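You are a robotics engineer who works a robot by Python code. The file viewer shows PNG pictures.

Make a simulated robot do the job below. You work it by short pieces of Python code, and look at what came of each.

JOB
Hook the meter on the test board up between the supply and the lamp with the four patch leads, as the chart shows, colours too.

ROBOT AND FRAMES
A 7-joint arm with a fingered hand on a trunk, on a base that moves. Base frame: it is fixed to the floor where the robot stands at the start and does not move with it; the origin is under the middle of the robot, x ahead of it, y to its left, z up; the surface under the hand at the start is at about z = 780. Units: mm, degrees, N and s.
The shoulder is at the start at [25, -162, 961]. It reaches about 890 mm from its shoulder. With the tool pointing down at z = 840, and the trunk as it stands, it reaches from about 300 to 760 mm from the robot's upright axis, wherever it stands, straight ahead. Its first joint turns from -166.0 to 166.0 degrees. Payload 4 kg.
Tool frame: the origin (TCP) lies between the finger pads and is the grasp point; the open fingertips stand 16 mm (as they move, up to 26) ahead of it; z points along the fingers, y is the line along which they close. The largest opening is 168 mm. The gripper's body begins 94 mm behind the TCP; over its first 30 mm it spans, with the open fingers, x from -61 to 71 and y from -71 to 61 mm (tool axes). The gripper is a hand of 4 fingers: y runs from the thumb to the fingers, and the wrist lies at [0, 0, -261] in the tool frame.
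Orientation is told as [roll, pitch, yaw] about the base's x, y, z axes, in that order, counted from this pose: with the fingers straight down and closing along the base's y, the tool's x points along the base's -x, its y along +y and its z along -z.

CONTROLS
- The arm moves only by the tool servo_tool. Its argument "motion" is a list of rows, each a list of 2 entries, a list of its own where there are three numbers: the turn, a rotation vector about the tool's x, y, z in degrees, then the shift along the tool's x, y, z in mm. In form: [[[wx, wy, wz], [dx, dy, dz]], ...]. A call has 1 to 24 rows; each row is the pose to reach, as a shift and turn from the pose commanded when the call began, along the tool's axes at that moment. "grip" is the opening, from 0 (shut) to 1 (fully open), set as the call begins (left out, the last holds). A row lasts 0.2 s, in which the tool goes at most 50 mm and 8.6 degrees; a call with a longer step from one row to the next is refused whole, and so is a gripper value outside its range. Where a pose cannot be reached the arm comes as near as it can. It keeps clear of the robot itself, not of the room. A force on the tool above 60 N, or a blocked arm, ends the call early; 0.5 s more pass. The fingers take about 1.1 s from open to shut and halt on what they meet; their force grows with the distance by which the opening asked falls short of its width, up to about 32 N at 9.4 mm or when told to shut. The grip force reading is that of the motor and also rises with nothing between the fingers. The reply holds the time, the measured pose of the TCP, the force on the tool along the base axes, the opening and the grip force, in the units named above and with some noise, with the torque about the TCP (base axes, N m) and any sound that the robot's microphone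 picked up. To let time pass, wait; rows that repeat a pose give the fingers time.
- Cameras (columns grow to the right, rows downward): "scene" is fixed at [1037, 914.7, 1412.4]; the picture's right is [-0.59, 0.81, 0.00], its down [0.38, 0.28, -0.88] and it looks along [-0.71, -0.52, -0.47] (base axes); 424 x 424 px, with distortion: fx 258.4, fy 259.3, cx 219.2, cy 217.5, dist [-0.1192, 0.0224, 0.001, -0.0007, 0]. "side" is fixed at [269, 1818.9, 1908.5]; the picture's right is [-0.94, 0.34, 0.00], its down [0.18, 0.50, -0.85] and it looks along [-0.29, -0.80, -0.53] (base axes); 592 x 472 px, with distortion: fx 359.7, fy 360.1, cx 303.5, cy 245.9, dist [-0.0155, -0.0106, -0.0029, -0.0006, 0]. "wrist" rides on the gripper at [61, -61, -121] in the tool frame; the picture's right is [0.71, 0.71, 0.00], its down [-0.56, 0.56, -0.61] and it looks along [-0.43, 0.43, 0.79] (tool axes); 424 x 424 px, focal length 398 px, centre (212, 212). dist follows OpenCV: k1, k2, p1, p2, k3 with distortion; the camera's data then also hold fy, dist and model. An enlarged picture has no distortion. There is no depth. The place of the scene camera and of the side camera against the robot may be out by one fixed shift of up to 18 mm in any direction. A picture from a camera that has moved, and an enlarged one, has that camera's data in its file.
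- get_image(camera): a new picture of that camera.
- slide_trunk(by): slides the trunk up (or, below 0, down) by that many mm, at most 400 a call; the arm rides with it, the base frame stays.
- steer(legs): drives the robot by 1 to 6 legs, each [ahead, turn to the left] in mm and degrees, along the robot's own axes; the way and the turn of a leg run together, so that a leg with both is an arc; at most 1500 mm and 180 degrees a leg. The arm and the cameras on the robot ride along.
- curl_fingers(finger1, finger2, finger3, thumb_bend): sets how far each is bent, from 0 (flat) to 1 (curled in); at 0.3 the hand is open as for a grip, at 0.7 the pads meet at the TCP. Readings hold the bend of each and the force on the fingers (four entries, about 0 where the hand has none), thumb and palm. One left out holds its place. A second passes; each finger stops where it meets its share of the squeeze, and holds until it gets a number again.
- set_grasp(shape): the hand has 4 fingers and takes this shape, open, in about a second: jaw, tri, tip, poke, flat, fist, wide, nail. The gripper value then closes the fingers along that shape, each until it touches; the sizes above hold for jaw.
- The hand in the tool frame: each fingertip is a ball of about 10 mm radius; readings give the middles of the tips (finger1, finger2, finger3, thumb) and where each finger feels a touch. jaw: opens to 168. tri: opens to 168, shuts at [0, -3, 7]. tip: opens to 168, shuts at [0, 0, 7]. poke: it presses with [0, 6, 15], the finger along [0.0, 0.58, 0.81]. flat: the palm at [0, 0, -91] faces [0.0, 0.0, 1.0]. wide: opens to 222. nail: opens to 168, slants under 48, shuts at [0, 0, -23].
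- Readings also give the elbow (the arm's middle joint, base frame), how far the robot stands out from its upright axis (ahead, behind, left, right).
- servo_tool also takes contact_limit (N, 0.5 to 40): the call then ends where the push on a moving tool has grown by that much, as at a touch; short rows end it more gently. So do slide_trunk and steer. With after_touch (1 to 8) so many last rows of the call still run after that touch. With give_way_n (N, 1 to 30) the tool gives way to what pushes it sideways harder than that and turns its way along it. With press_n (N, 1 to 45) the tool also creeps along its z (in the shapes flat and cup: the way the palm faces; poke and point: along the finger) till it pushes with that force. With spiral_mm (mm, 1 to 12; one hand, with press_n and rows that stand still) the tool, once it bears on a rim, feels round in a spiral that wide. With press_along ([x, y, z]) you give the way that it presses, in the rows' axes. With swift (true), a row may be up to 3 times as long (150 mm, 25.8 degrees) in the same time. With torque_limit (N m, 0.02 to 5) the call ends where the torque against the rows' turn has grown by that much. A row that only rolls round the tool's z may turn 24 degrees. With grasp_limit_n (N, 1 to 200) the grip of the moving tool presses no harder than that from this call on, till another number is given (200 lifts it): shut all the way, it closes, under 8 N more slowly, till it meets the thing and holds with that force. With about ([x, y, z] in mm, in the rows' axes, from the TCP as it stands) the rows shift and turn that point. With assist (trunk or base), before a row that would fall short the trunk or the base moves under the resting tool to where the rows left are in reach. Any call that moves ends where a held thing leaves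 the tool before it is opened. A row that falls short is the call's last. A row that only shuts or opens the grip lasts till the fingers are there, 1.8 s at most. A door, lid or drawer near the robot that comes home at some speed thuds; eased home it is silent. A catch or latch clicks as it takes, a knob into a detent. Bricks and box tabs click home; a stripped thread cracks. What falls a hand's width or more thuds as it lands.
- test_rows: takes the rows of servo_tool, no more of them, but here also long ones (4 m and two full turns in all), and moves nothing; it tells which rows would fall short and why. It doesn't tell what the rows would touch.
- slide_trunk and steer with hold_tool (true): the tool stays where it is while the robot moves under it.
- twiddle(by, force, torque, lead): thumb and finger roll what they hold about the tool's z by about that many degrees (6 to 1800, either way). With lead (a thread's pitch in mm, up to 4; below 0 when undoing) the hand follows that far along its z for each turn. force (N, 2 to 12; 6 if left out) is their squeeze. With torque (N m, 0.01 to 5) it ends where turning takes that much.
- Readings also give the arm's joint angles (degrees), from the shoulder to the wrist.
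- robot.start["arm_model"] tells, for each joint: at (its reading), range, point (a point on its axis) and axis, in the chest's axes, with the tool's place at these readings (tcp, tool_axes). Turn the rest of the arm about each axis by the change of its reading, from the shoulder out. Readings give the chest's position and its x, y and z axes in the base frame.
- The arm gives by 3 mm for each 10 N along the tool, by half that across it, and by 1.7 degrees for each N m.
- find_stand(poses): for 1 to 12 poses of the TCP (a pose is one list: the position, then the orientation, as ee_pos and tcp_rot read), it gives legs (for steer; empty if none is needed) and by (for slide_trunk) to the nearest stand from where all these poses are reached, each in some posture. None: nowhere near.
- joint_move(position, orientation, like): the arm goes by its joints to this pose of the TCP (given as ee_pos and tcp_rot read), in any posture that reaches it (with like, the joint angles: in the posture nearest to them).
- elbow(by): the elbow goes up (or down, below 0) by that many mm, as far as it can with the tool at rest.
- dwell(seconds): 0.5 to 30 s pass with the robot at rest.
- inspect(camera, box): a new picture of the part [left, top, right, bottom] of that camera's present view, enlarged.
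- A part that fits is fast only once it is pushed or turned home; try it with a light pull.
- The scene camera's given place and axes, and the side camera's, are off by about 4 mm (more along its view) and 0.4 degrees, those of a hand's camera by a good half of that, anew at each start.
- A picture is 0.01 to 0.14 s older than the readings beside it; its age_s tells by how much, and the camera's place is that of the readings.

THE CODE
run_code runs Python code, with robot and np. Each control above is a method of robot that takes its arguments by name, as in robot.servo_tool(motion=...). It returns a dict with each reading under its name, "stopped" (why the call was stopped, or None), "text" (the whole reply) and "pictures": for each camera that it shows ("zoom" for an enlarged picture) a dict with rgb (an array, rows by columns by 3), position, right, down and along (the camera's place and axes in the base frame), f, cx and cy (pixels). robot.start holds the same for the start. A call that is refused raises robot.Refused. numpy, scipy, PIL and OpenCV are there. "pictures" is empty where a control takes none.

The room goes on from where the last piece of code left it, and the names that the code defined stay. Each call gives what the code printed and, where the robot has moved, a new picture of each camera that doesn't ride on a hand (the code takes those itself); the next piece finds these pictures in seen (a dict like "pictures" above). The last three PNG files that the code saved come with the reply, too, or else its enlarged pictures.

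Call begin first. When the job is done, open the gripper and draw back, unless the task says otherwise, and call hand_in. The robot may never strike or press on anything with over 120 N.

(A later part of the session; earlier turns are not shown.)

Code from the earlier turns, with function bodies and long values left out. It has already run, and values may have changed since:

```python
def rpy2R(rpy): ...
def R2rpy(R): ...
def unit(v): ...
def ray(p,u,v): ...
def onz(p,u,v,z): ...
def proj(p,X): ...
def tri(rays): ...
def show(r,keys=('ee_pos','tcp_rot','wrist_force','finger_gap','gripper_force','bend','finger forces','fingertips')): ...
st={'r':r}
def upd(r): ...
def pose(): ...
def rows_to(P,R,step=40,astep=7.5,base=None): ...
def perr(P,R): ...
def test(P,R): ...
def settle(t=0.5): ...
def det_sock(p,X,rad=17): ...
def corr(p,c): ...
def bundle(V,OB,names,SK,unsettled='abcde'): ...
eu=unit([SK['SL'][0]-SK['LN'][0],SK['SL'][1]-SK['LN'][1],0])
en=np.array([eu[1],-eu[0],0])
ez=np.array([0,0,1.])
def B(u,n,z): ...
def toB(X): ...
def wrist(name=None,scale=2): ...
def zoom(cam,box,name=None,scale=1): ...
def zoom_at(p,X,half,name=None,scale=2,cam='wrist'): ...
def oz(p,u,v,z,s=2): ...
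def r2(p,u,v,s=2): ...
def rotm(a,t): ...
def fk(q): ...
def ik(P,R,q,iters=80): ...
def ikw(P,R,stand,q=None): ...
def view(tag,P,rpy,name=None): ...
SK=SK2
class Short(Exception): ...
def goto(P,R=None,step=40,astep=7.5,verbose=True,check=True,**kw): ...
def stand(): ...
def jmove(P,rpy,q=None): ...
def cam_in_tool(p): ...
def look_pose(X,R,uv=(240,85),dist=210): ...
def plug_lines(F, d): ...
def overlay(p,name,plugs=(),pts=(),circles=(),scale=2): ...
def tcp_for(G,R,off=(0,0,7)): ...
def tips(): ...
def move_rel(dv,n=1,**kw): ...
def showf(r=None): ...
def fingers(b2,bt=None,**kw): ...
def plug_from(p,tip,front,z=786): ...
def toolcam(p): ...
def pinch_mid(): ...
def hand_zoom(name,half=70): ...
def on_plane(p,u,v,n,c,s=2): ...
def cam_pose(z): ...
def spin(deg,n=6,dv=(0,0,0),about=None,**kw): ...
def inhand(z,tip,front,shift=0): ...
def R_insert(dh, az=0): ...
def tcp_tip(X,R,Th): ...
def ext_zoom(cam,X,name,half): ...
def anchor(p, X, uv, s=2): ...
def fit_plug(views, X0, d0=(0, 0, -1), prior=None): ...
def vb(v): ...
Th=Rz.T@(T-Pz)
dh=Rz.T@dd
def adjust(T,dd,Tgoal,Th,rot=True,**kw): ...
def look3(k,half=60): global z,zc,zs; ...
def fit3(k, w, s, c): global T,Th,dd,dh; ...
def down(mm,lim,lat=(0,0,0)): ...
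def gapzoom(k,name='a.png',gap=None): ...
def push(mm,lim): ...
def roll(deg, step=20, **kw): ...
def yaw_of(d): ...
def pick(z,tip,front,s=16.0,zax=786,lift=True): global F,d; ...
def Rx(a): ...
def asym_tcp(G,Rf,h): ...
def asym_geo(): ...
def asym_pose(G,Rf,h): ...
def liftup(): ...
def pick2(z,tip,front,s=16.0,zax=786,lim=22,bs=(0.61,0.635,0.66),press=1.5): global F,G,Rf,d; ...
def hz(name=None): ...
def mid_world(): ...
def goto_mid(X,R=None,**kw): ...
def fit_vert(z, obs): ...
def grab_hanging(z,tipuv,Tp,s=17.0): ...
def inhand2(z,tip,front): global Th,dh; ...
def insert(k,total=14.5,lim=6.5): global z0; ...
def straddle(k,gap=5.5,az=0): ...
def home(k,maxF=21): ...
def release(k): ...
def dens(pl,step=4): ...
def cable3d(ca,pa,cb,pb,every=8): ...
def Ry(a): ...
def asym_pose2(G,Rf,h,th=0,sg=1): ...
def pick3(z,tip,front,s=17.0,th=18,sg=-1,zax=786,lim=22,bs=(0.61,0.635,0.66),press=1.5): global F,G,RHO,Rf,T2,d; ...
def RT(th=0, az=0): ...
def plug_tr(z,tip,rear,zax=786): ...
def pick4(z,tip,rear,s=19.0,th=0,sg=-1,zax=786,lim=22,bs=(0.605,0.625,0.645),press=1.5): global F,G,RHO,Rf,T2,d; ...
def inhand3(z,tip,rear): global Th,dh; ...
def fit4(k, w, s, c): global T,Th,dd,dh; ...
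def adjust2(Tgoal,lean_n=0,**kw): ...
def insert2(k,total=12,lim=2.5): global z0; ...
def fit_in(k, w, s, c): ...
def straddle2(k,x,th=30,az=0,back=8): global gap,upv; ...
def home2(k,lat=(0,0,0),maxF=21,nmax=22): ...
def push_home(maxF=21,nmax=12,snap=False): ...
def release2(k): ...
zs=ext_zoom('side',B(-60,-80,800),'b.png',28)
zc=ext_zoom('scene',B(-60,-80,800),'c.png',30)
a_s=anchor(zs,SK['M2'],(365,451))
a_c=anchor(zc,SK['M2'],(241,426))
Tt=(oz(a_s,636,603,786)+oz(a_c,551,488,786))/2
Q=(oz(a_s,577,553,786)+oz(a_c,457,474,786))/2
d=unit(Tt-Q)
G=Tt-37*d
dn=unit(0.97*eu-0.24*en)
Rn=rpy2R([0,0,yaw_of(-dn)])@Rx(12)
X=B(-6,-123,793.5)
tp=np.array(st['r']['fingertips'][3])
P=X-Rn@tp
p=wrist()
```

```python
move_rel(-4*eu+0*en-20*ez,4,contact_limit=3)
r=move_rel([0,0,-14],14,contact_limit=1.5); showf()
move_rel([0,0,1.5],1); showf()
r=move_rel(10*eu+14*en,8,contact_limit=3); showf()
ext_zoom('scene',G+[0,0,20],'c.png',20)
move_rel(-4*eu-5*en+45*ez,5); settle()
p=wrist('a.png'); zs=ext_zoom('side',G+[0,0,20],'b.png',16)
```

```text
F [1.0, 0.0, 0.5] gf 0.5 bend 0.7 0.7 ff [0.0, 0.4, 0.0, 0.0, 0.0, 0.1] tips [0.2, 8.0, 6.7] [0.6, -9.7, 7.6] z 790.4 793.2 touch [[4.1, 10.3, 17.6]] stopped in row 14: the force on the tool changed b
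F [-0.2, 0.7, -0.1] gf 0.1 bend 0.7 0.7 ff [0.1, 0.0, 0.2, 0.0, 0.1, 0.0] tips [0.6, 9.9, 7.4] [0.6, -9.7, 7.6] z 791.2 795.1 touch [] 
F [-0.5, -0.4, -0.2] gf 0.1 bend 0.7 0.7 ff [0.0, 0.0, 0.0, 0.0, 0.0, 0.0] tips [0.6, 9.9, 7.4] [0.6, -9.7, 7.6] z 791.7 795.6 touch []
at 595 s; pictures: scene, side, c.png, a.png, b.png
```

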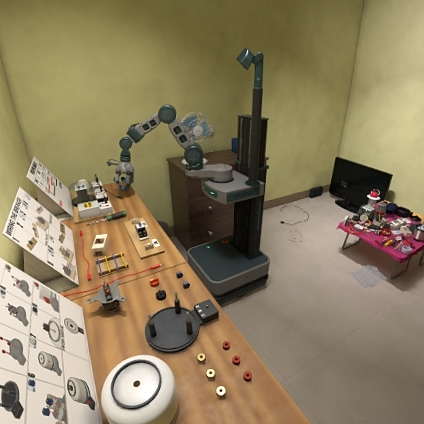

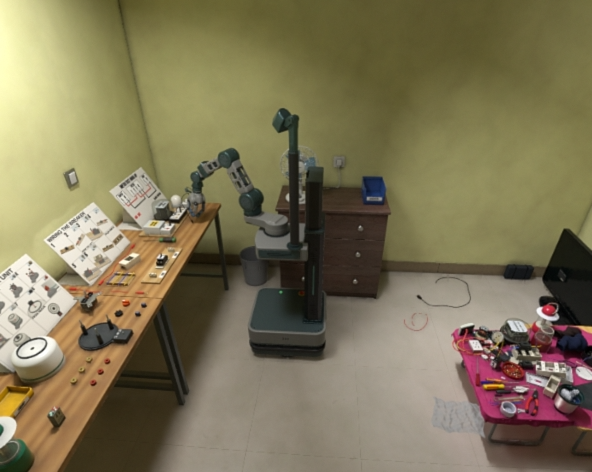

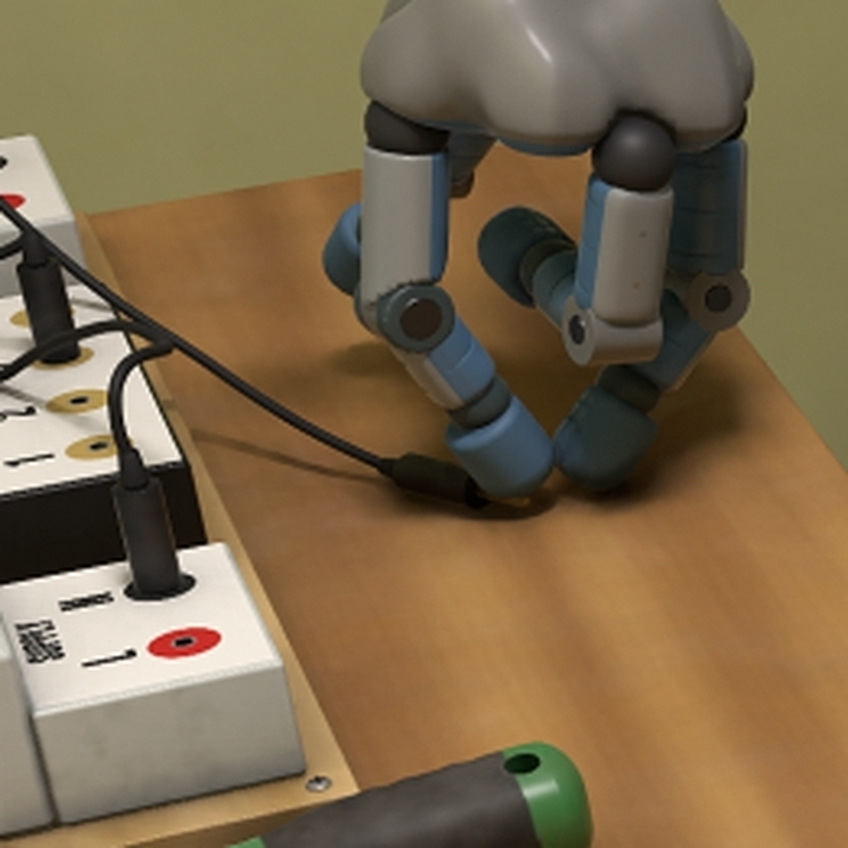

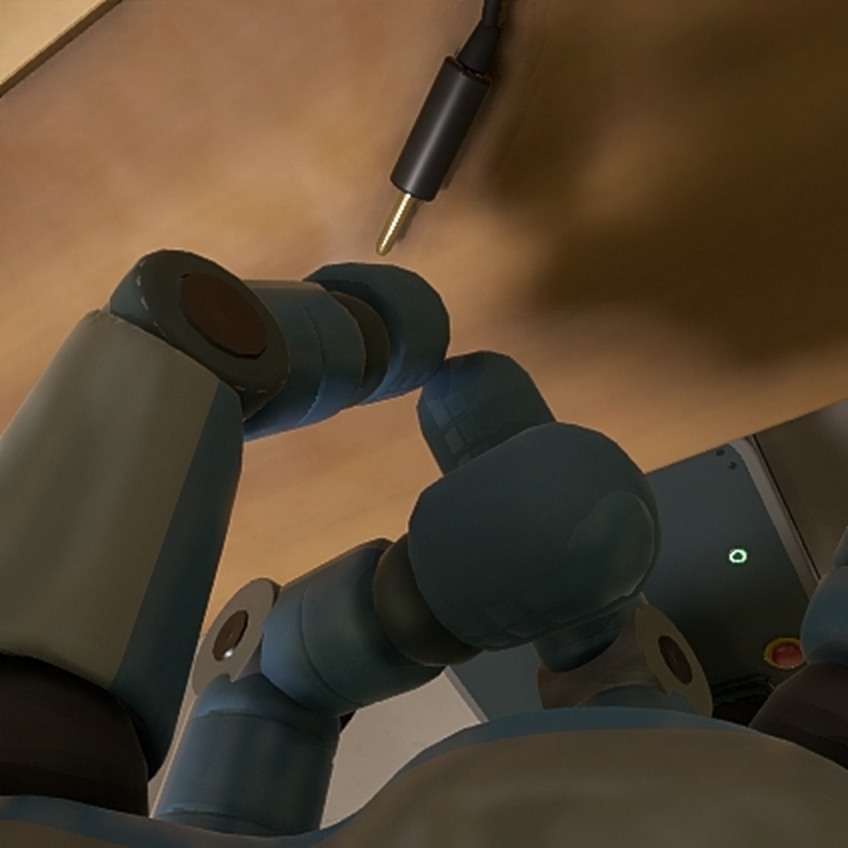

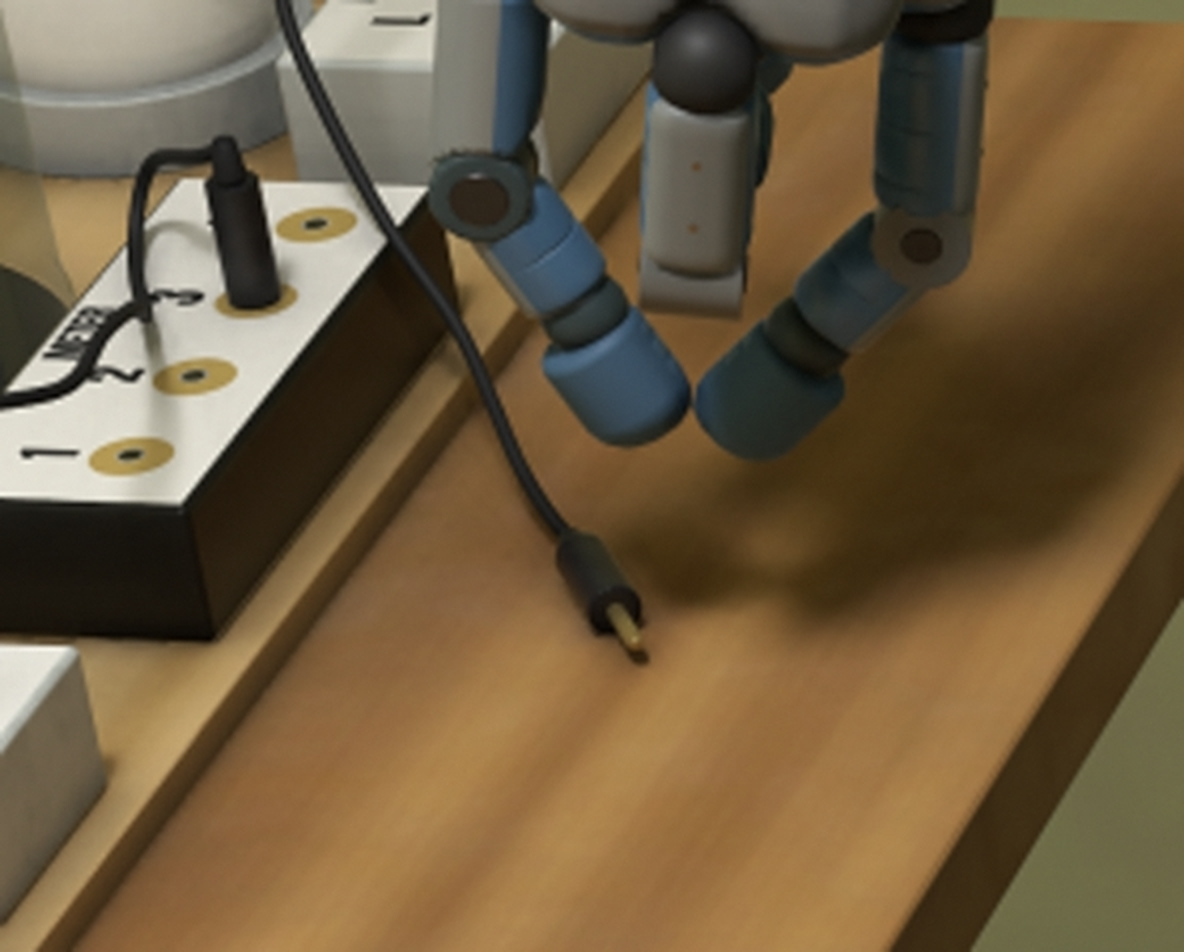

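```python
F,d=plug_tr(p,(381,253),(468,68)); G=F-19*d
Rf=rpy2R([0,0,yaw_of(-d)]); T2=np.array([0,-6,-3.9]); RHO=25.9
P,R=asym_pose2(G,Rf,8,0,1); print('f1',toB(P+R@[129,0,-18]),toB(P+R@[85,0,-60]))
move_rel([0,0,30],2)
fingers(0.64,0.575); fingers(0.80,0.575)
goto(P+[0,0,60],R,15); settle(); print([toB(t) for t in tips()])
p=wrist(); z=zoom_at(p,G+5*d,70,'a.png'); ext_zoom('side',G-50*eu+[0,0,20],'b.png',20)
```

```text
front [ -7.  -98.3 786. ] len 47.3 d [0.83, -0.56, 0.0]
f1 [-145.4  -38.8  798.1] [-119.2  -78.6  835.8]
F [0.1, -0.3, -0.1] gf 0.0 bend 0.64 0.57 ff [0.0, 0.1, 0.0, 0.0, 0.0, 0.1] tips [-0.3, 21.7, 6.6] [-0.3, -37.5, 7.2] z 863.6 875.4 touch [] 
F [-0.4, 0.8, -0.5] gf 0.0 bend 0.79 0.57 ff [0.0, 0.0, 0.1, 0.1, 0.1, 0.0] tips [-0.2, -6.7, -9.0] [-0.3, -37.5, 7.2] z 884.8 875.4 touch [] 
goto [ 229.7 -407.1  841.9] err [ 0.5  0.2 -2.5] 0.5 F [0.5, 1.6, -0.1] q [33.0, 2.3, 29.8, 101.1, -29.9, 35.6, 131.2] 
[array([-142.6,  -39.3,  855.2]), array([ -32.1, -102.3,  854.5]), array([ -66.6, -110.6,  890.2]), array([-13.3, -74.9, 852. ])]
at 599 s; pictures: scene, side, a.png, b.png
```

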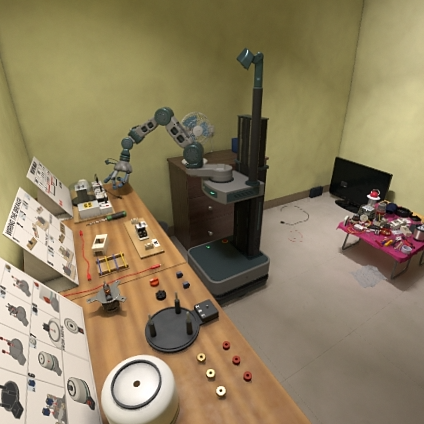

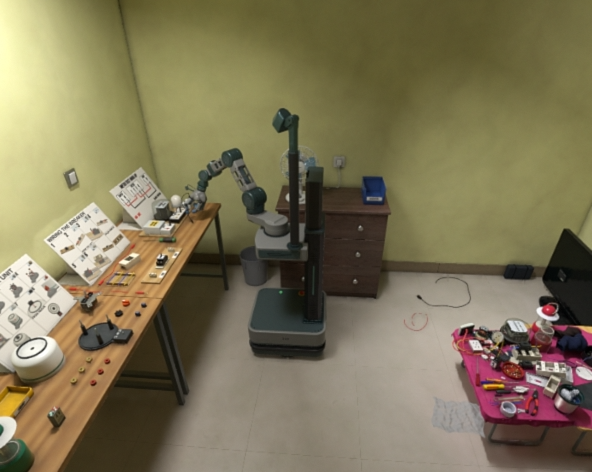

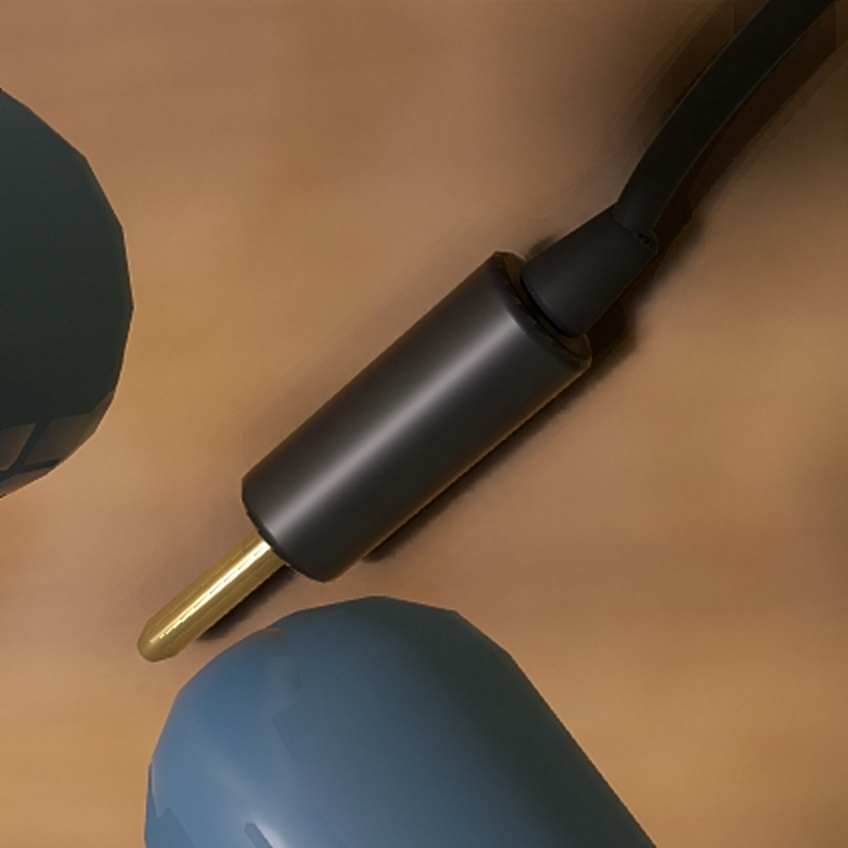

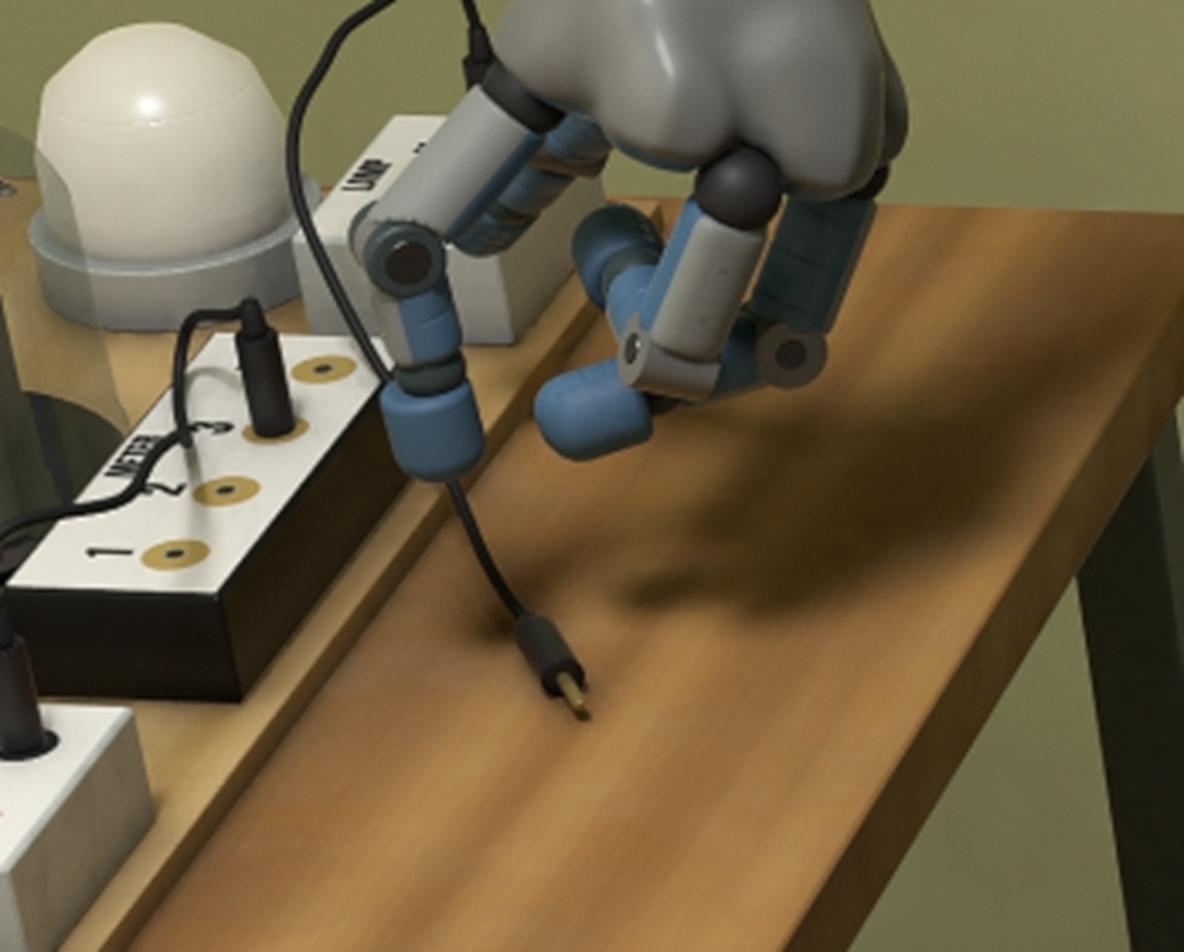

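```python
def pick4(z,tip,rear,s=19.0,th=0,sg=-1,zax=786,lim=22,bs=(0.605,0.625,0.645),press=1.5,skew=0):
    global F,d,Rf,G,T2,RHO
    F,d=plug_tr(z,tip,rear,zax)
    Pz,Rz=cam_pose(z)
    f=np.array(st['r']['fingertips']); T2=(f[1] if sg>0 else f[3]*[1,-1,1]).copy(); T2[0]=0
    RHO=np.degrees(np.arcsin((7-T2[2]+0.9)/27)); print('T2',T2,'rho %.1f'%RHO)
    Rf=rpy2R([0,0,yaw_of(-d)+skew]); G=F-s*d
    P,R=asym_pose2(G,Rf,22,-th,sg); print('f1 lands',toB(P+R@f[0]-[0,0,14]))
    upd(robot.servo_tool(motion=rows_to(P,R,10,4,base=(Pz,Rz)),grasp_limit_n=lim,contact_limit=3)); showf()
    if st['r']['stopped']: return False
    r=move_rel([0,0,-18],18,contact_limit=1.5); showf()
    if r['finger forces'][0]>0.5: return False
    r=move_rel(-2*sg*Rf[:,1]+np.array([0,0,-press]),1); showf()
    for b in bs:
        r=upd(robot.curl_fingers(thumb_bend=b) if sg>0 else robot.curl_fingers(finger2=b)); showf()
    return True
upd(robot.curl_fingers(finger2=0.73)); upd(robot.curl_fingers(finger2=0.775)); showf()
ok=pick4(z,(148,652),(546,307),sg=1,skew=4,bs=(0.61,0.635,0.66))
if ok: liftup()
p=wrist('b.png'); z=zoom('wrist',[110,120,270,280],'a.png',2); ext_zoom('side',G+[0,0,20],'c.png',12)
```

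```text
F [0.1, -0.1, -0.2] gf 0.0 bend 0.77 0.57 ff [0.1, 0.0, 0.1, 0.0, 0.1, 0.0] tips [0.1, -3.6, -4.2] [-0.3, -37.5, 7.2] z 847.5 852.0 touch [] 
front [ -4.9 -98.4 786. ] len 47.8 d [0.84, -0.55, 0.0]
T2 [ 0.  -3.6 -4.2] rho 26.6
f1 lands [-136.4  -30.9  795.3]
F [-0.5, -0.3, -0.5] gf 0.0 bend 0.77 0.57 ff [0.1, 0.0, 0.0, 0.0, 0.0, 0.0] tips [0.1, -3.6, -4.2] [-0.3, -37.5, 7.2] z 803.1 808.0 touch [] 
F [0.1, -1.0, 2.1] gf 1.0 bend 0.77 0.57 ff [2.3, 0.0, 0.0, 0.0, 0.0, 0.0] tips [0.1, -3.6, -4.2] [-0.3, -37.5, 7.2] z 791.1 796.0 touch [[124.1, 2.8, -7.0]] stopped in row 16: the force on the tool changed b
at 607 s; pictures: scene, side, b.png, a.png, c.png
```

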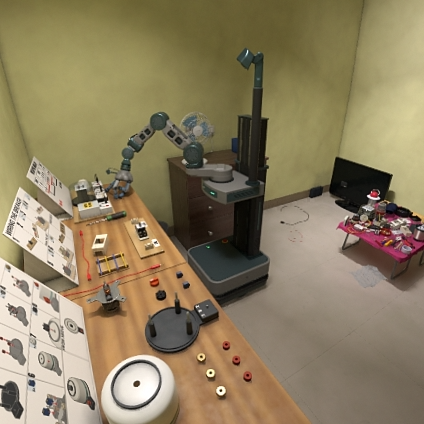

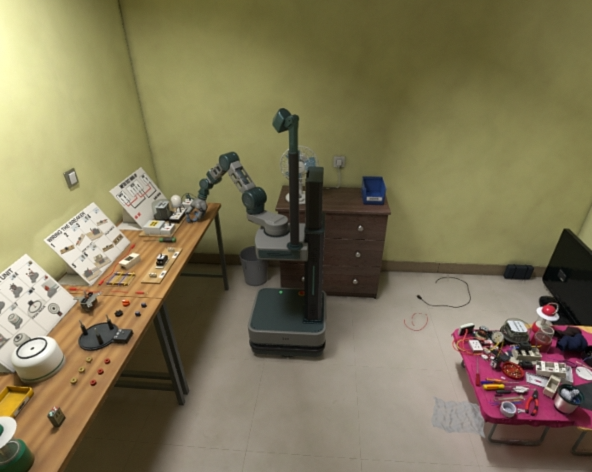

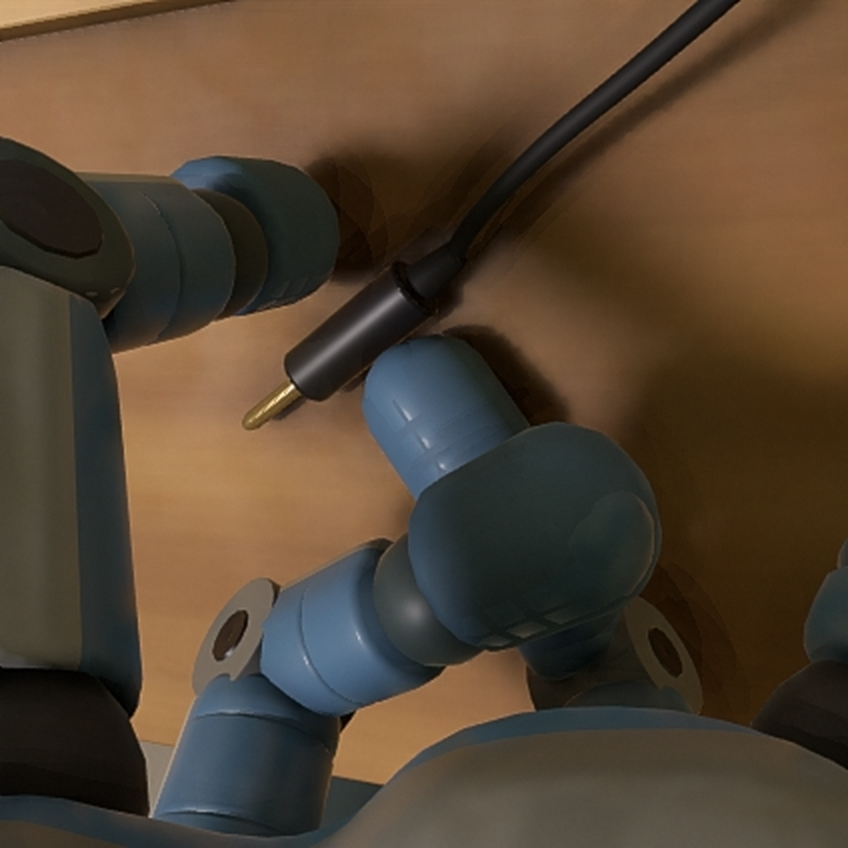

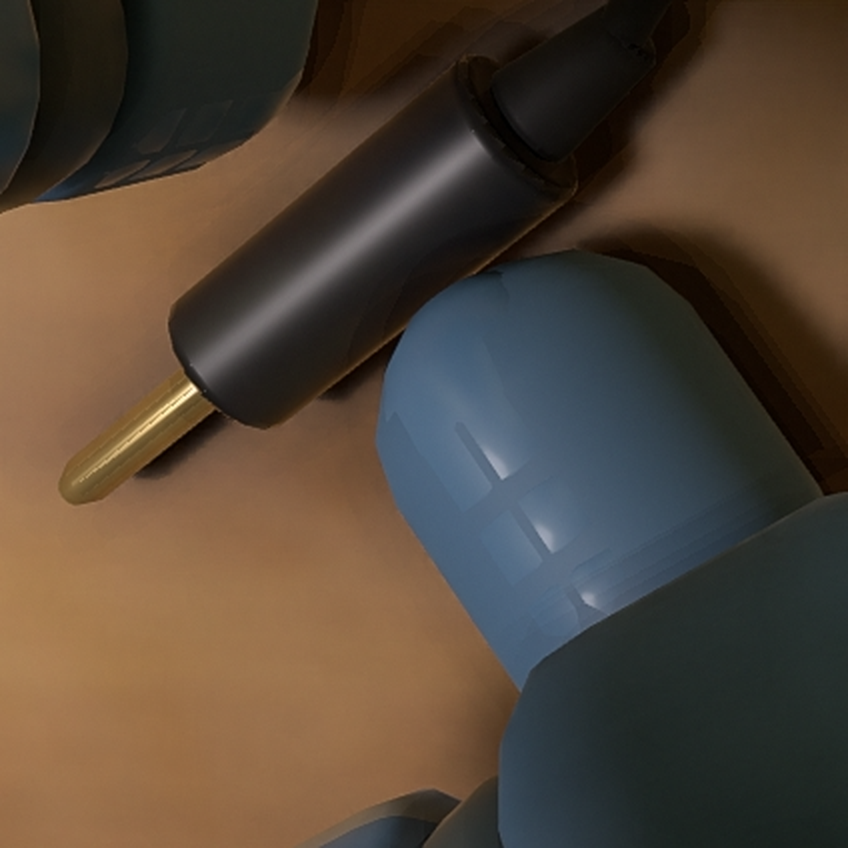

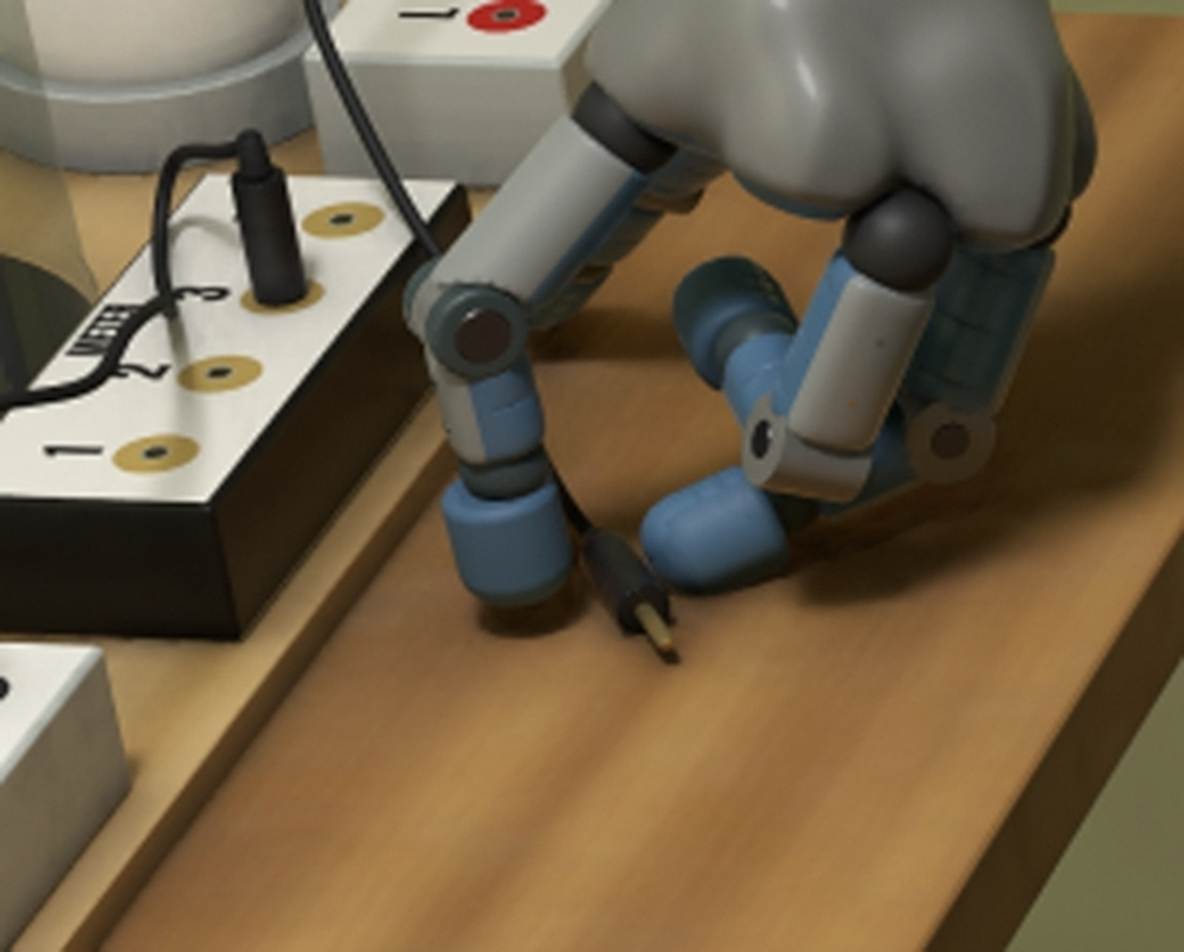

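```python
def yaw_about(X,deg,dv=(0,0,0),n=3,**kw):
    P,R=pose(); w=R.T@ez*deg; ab=R.T@(np.array(X)-P); dv=R.T@np.array(dv,float)
    return upd(robot.servo_tool(motion=[[list(map(float,w*i/n)),list(map(float,dv*i/n))] for i in range(1,n+1)],about=list(map(float,ab)),**kw))
move_rel([0,0,4],2)
yaw_about(G,-8,contact_limit=3); Rf=rpy2R([0,0,yaw_of(-d)-4]); print([toB(t) for t in tips()])
r=move_rel([0,0,-11],11,contact_limit=1.5); showf()
if r['finger forces'][0]<0.5:
    r=move_rel(-2*Rf[:,1]+np.array([0,0,-1.5]),1); showf()
    for b in (0.61,0.635,0.66):
        r=upd(robot.curl_fingers(thumb_bend=b)); showf()
    liftup()
p=wrist('b.png'); z=zoom('wrist',[110,120,270,280],'a.png',2); ext_zoom('side',G+[0,0,20],'c.png',12)
```

```text
[array([-139.4,  -47.8,  800.4]), array([ -27.3, -102.1,  794.2]), array([ -60.3, -112. ,  836.2]), array([ -9.7, -71.4, 799.2])]
F [0.5, -0.8, 2.5] gf 1.6 bend 0.77 0.57 ff [0.0, 2.8, 0.0, 0.0, 0.0, 0.1] tips [-0.1, -2.9, -4.2] [-0.3, -37.5, 7.2] z 788.1 793.4 touch [[0.2, 1.3, 4.4]] stopped in row 8: the force on the tool changed by
F [-1.4, 0.0, 4.5] gf 1.9 bend 0.77 0.57 ff [0.0, 4.2, 0.1, 0.0, 0.0, 0.1] tips [0.6, -5.1, -4.9] [-0.3, -37.5, 7.2] z 789.9 793.6 touch [[-0.2, -1.2, 5.1]] 
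F [-1.0, -0.1, 4.5] gf 6.9 bend 0.77 0.61 ff [0.1, 7.9, 0.0, 0.1, 4.5, 0.0] tips [0.6, -5.1, -4.9] [0.5, -29.1, 7.0] z 790.3 790.4 touch [[0.7, -7.8, 1.9], [0.8, -21.6, 4.8]] 
F [2.2, 0.0, 7.7] gf 14.5 bend 0.77 0.63 ff [0.0, 14.7, 0.0, 0.0, 13.4, 0.0] tips [0.2, -3.0, -4.0] [0.0, -25.6, 7.3] z 791.2 791.3 touch [[0.3, -6.3, 1.4], [0.6, -18.4, 5.8]] 
F [2.0, 0.1, 8.3] gf 11.3 bend 0.77 0.64 ff [0.1, 7.9, 0.1, 0.1, 14.8, 0.1] tips [0.2, -3.0, -4.0] [-0.2, -25.1, 9.4] z 791.7 790.1 touch [[-1.2, -8.0, 1.5], [0.4, -21.9, 11.3]] 
F [0.8, -0.8, 6.6] gf 16.6 bend 0.76 0.65 ff [0.0, 16.0, 0.1, 0.0, 17.3, 0.0] tips [-0.6, -1.6, -2.1] [0.2, -23.1, 7.8] z 789.1 790.1 touch [[0.3, -5.4, 1.9], [0.2, -16.9, 6.0]] 
F [1.0, -0.8, 6.0] gf 14.7 bend 0.75 0.66 ff [0.0, 13.7, 0.0, 0.0, 15.6, 0.0] tips [0.1, -0.9, -1.2] [0.6, -20.2, 7.7] z 789.5 790.3 touch [[0.2, -3.4, 2.7], [0.6, -15.1, 6.9]] 
F [2.4, -1.6, 3.6] gf 16.1 bend 0.74 0.65 ff [0.0, 16.5, 0.0, 0.0, 15.3, 0.1] tips [-0.9, 0.6, 0.1] [0.1, -21.3, 7.4] z 788.0 791.4 touch [[0.5, -3.7, 5.3], [0.2, -14.2, 6.7]] 
F [1.0, -0.6, 0.8] gf 12.6 bend 0.73 0.65 ff [0.0, 13.3, 0.0, 0.1, 12.5, 0.0] tips [-0.7, 2.8, 0.4] [-0.2, -19.0, 6.7] z 796.1 800.3 touch [[-0.9, -2.4, 5.0], [-0.2, -12.2, 6.9]]
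at 619 s; pictures: scene, side, b.png, a.png, c.png
```

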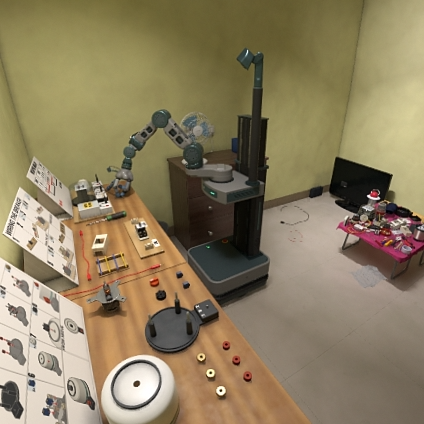

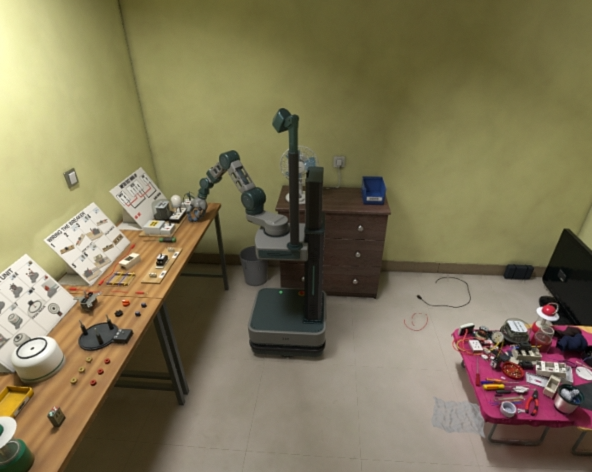

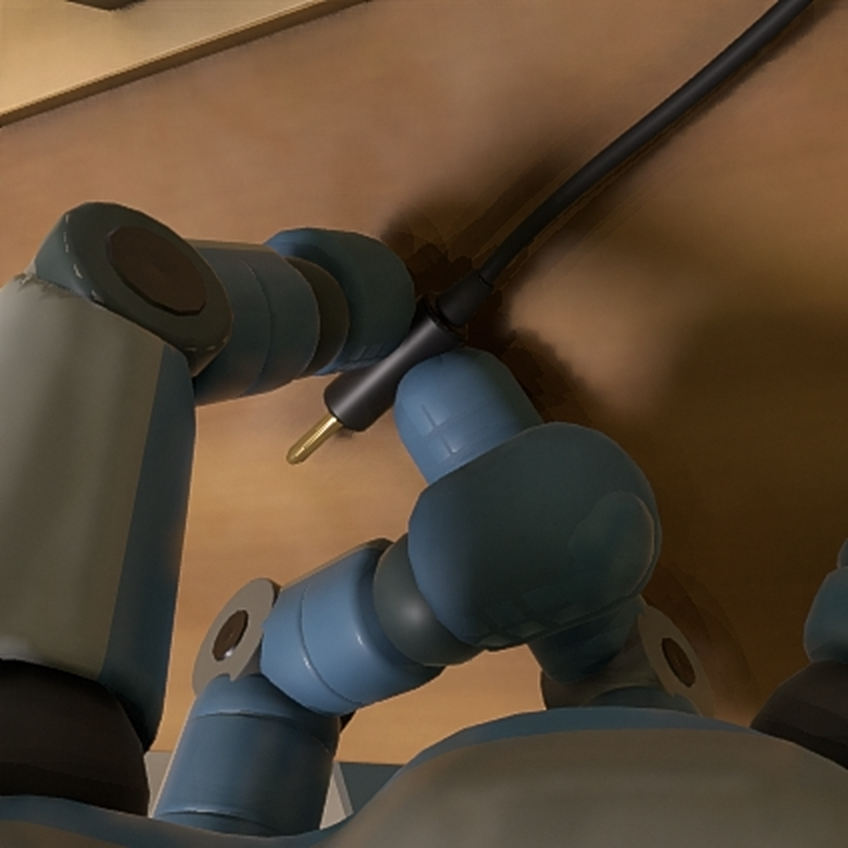

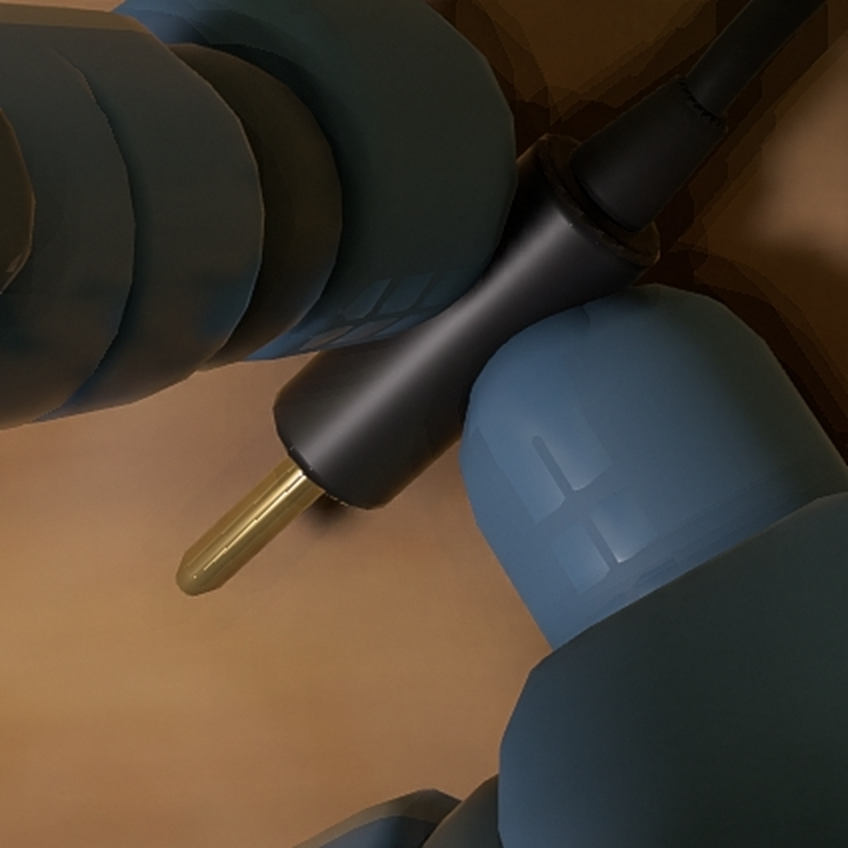

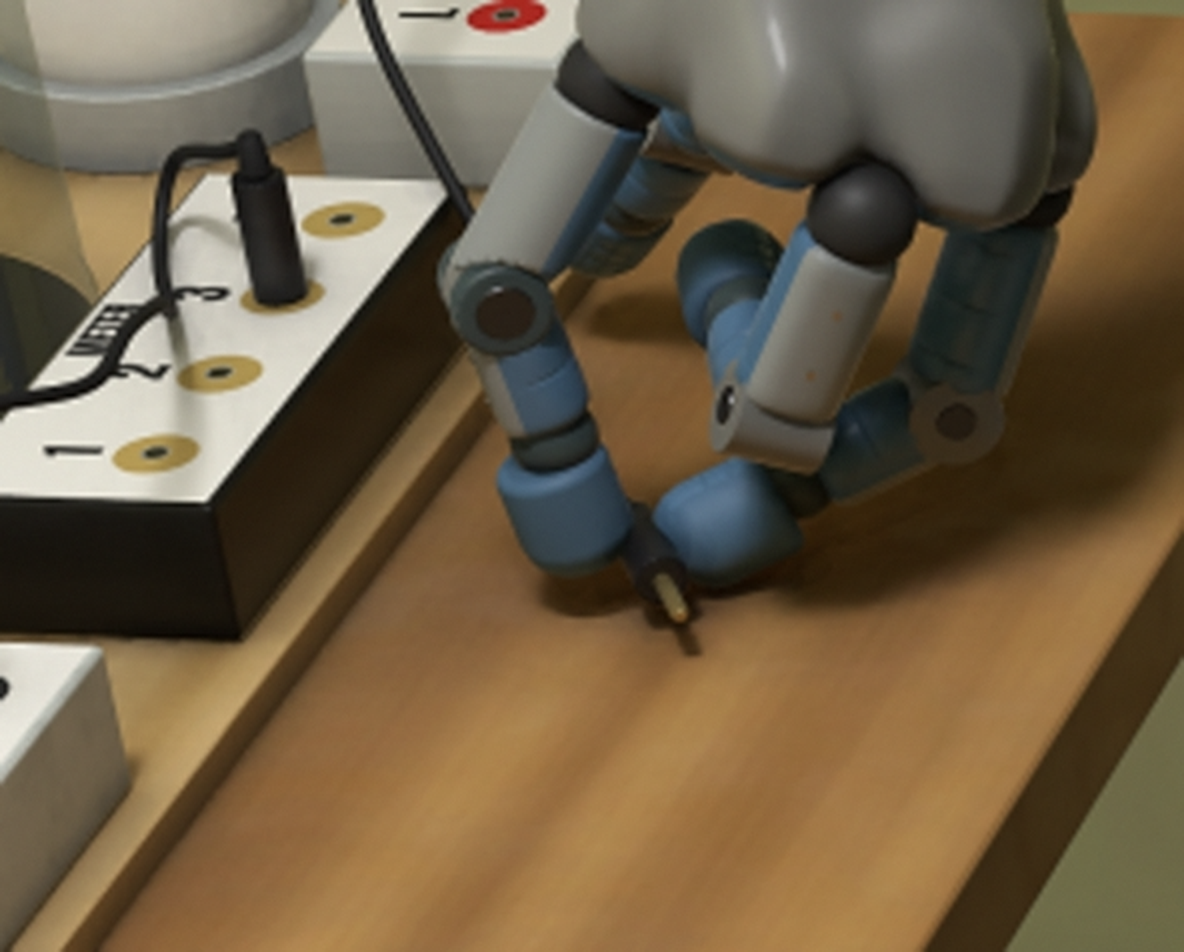

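```python
inhand3(z,(187,584),(598,200))
move_rel(-25*eu+70*ez,5); showf()
R=R_insert(dh,0); print(vb(R[:,2]),vb(R[:,0]),vb(R[:,1]))
goto(tcp_tip(SK['M4']+[0,0,50]-45*en+15*eu,R,Th),R,20,6); showf()
goto(tcp_tip(SK['M4']+[0,0,30]-5*en,R,Th),R,10,6,contact_limit=3); settle(); showf()
p=wrist('a.png'); ext_zoom('side',B(-150,-20,850),'b.png',20); ext_zoom('scene',B(-150,-20,850),'c.png',20)
```

```text
mid [-0.4 -8.1  3.6] tip [-27.3 -12.3  -8.8] rear [ 7.7 -6.1  9.8] len 40.1 d [-0.872, -0.154, -0.465] theta -27.7 s 11.8 off 1.8
F [-0.1, 0.8, -0.7] gf 13.2 bend 0.73 0.65 ff [0.1, 13.3, 0.0, 0.1, 12.4, 0.0] tips [0.3, 4.5, 0.9] [0.1, -19.4, 6.0] z 866.1 872.3 touch [[-0.2, -2.1, 4.8], [-0.8, -11.7, 7.2]] 
[0.  0.9 0.5] [ 0.2 -0.5  0.9] [-1.  -0.1  0.2]
goto [ 250.  -494.8  903.7] err [0.8 0.5 2.4] 0.4 F [0.5, 0.1, 0.3] q [98.8, -72.6, 100.8, 37.3, -64.6, -64.4, 30.5] 
F [0.5, 0.1, 0.3] gf 12.1 bend 0.73 0.65 ff [0.0, 12.6, 0.1, 0.0, 11.9, 0.0] tips [0.3, 4.5, 0.9] [0.5, -18.1, 6.3] z 902.7 901.8 touch [[0.6, -2.2, 5.3], [-0.4, -11.1, 6.4]] 
goto [ 280.6 -524.7  883.7] err [ 30.1 -23.6 -16.4] 1.4 F [0.4, -0.6, 0.1] q [97.6, -70.9, 100.8, 37.6, -64.8, -64.4, 31.6] STOP stopped in row 3: the arm was blocked (hand on something outside); the commanded pose is now the measured one
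F [0.2, -0.1, 0.1] gf 12.3 bend 0.73 0.65 ff [0.1, 12.5, 0.1, 0.0, 11.7, 0.0] tips [0.3, 4.5, 0.9] [0.5, -18.1, 6.3] z 901.1 900.7 touch [[-0.4, -2.5, 5.7], [0.4, -10.9, 6.7]]
at 628 s; hardest press of base, trunk or arm so far: 63 N; pictures: scene, side, a.png, b.png, c.png
```

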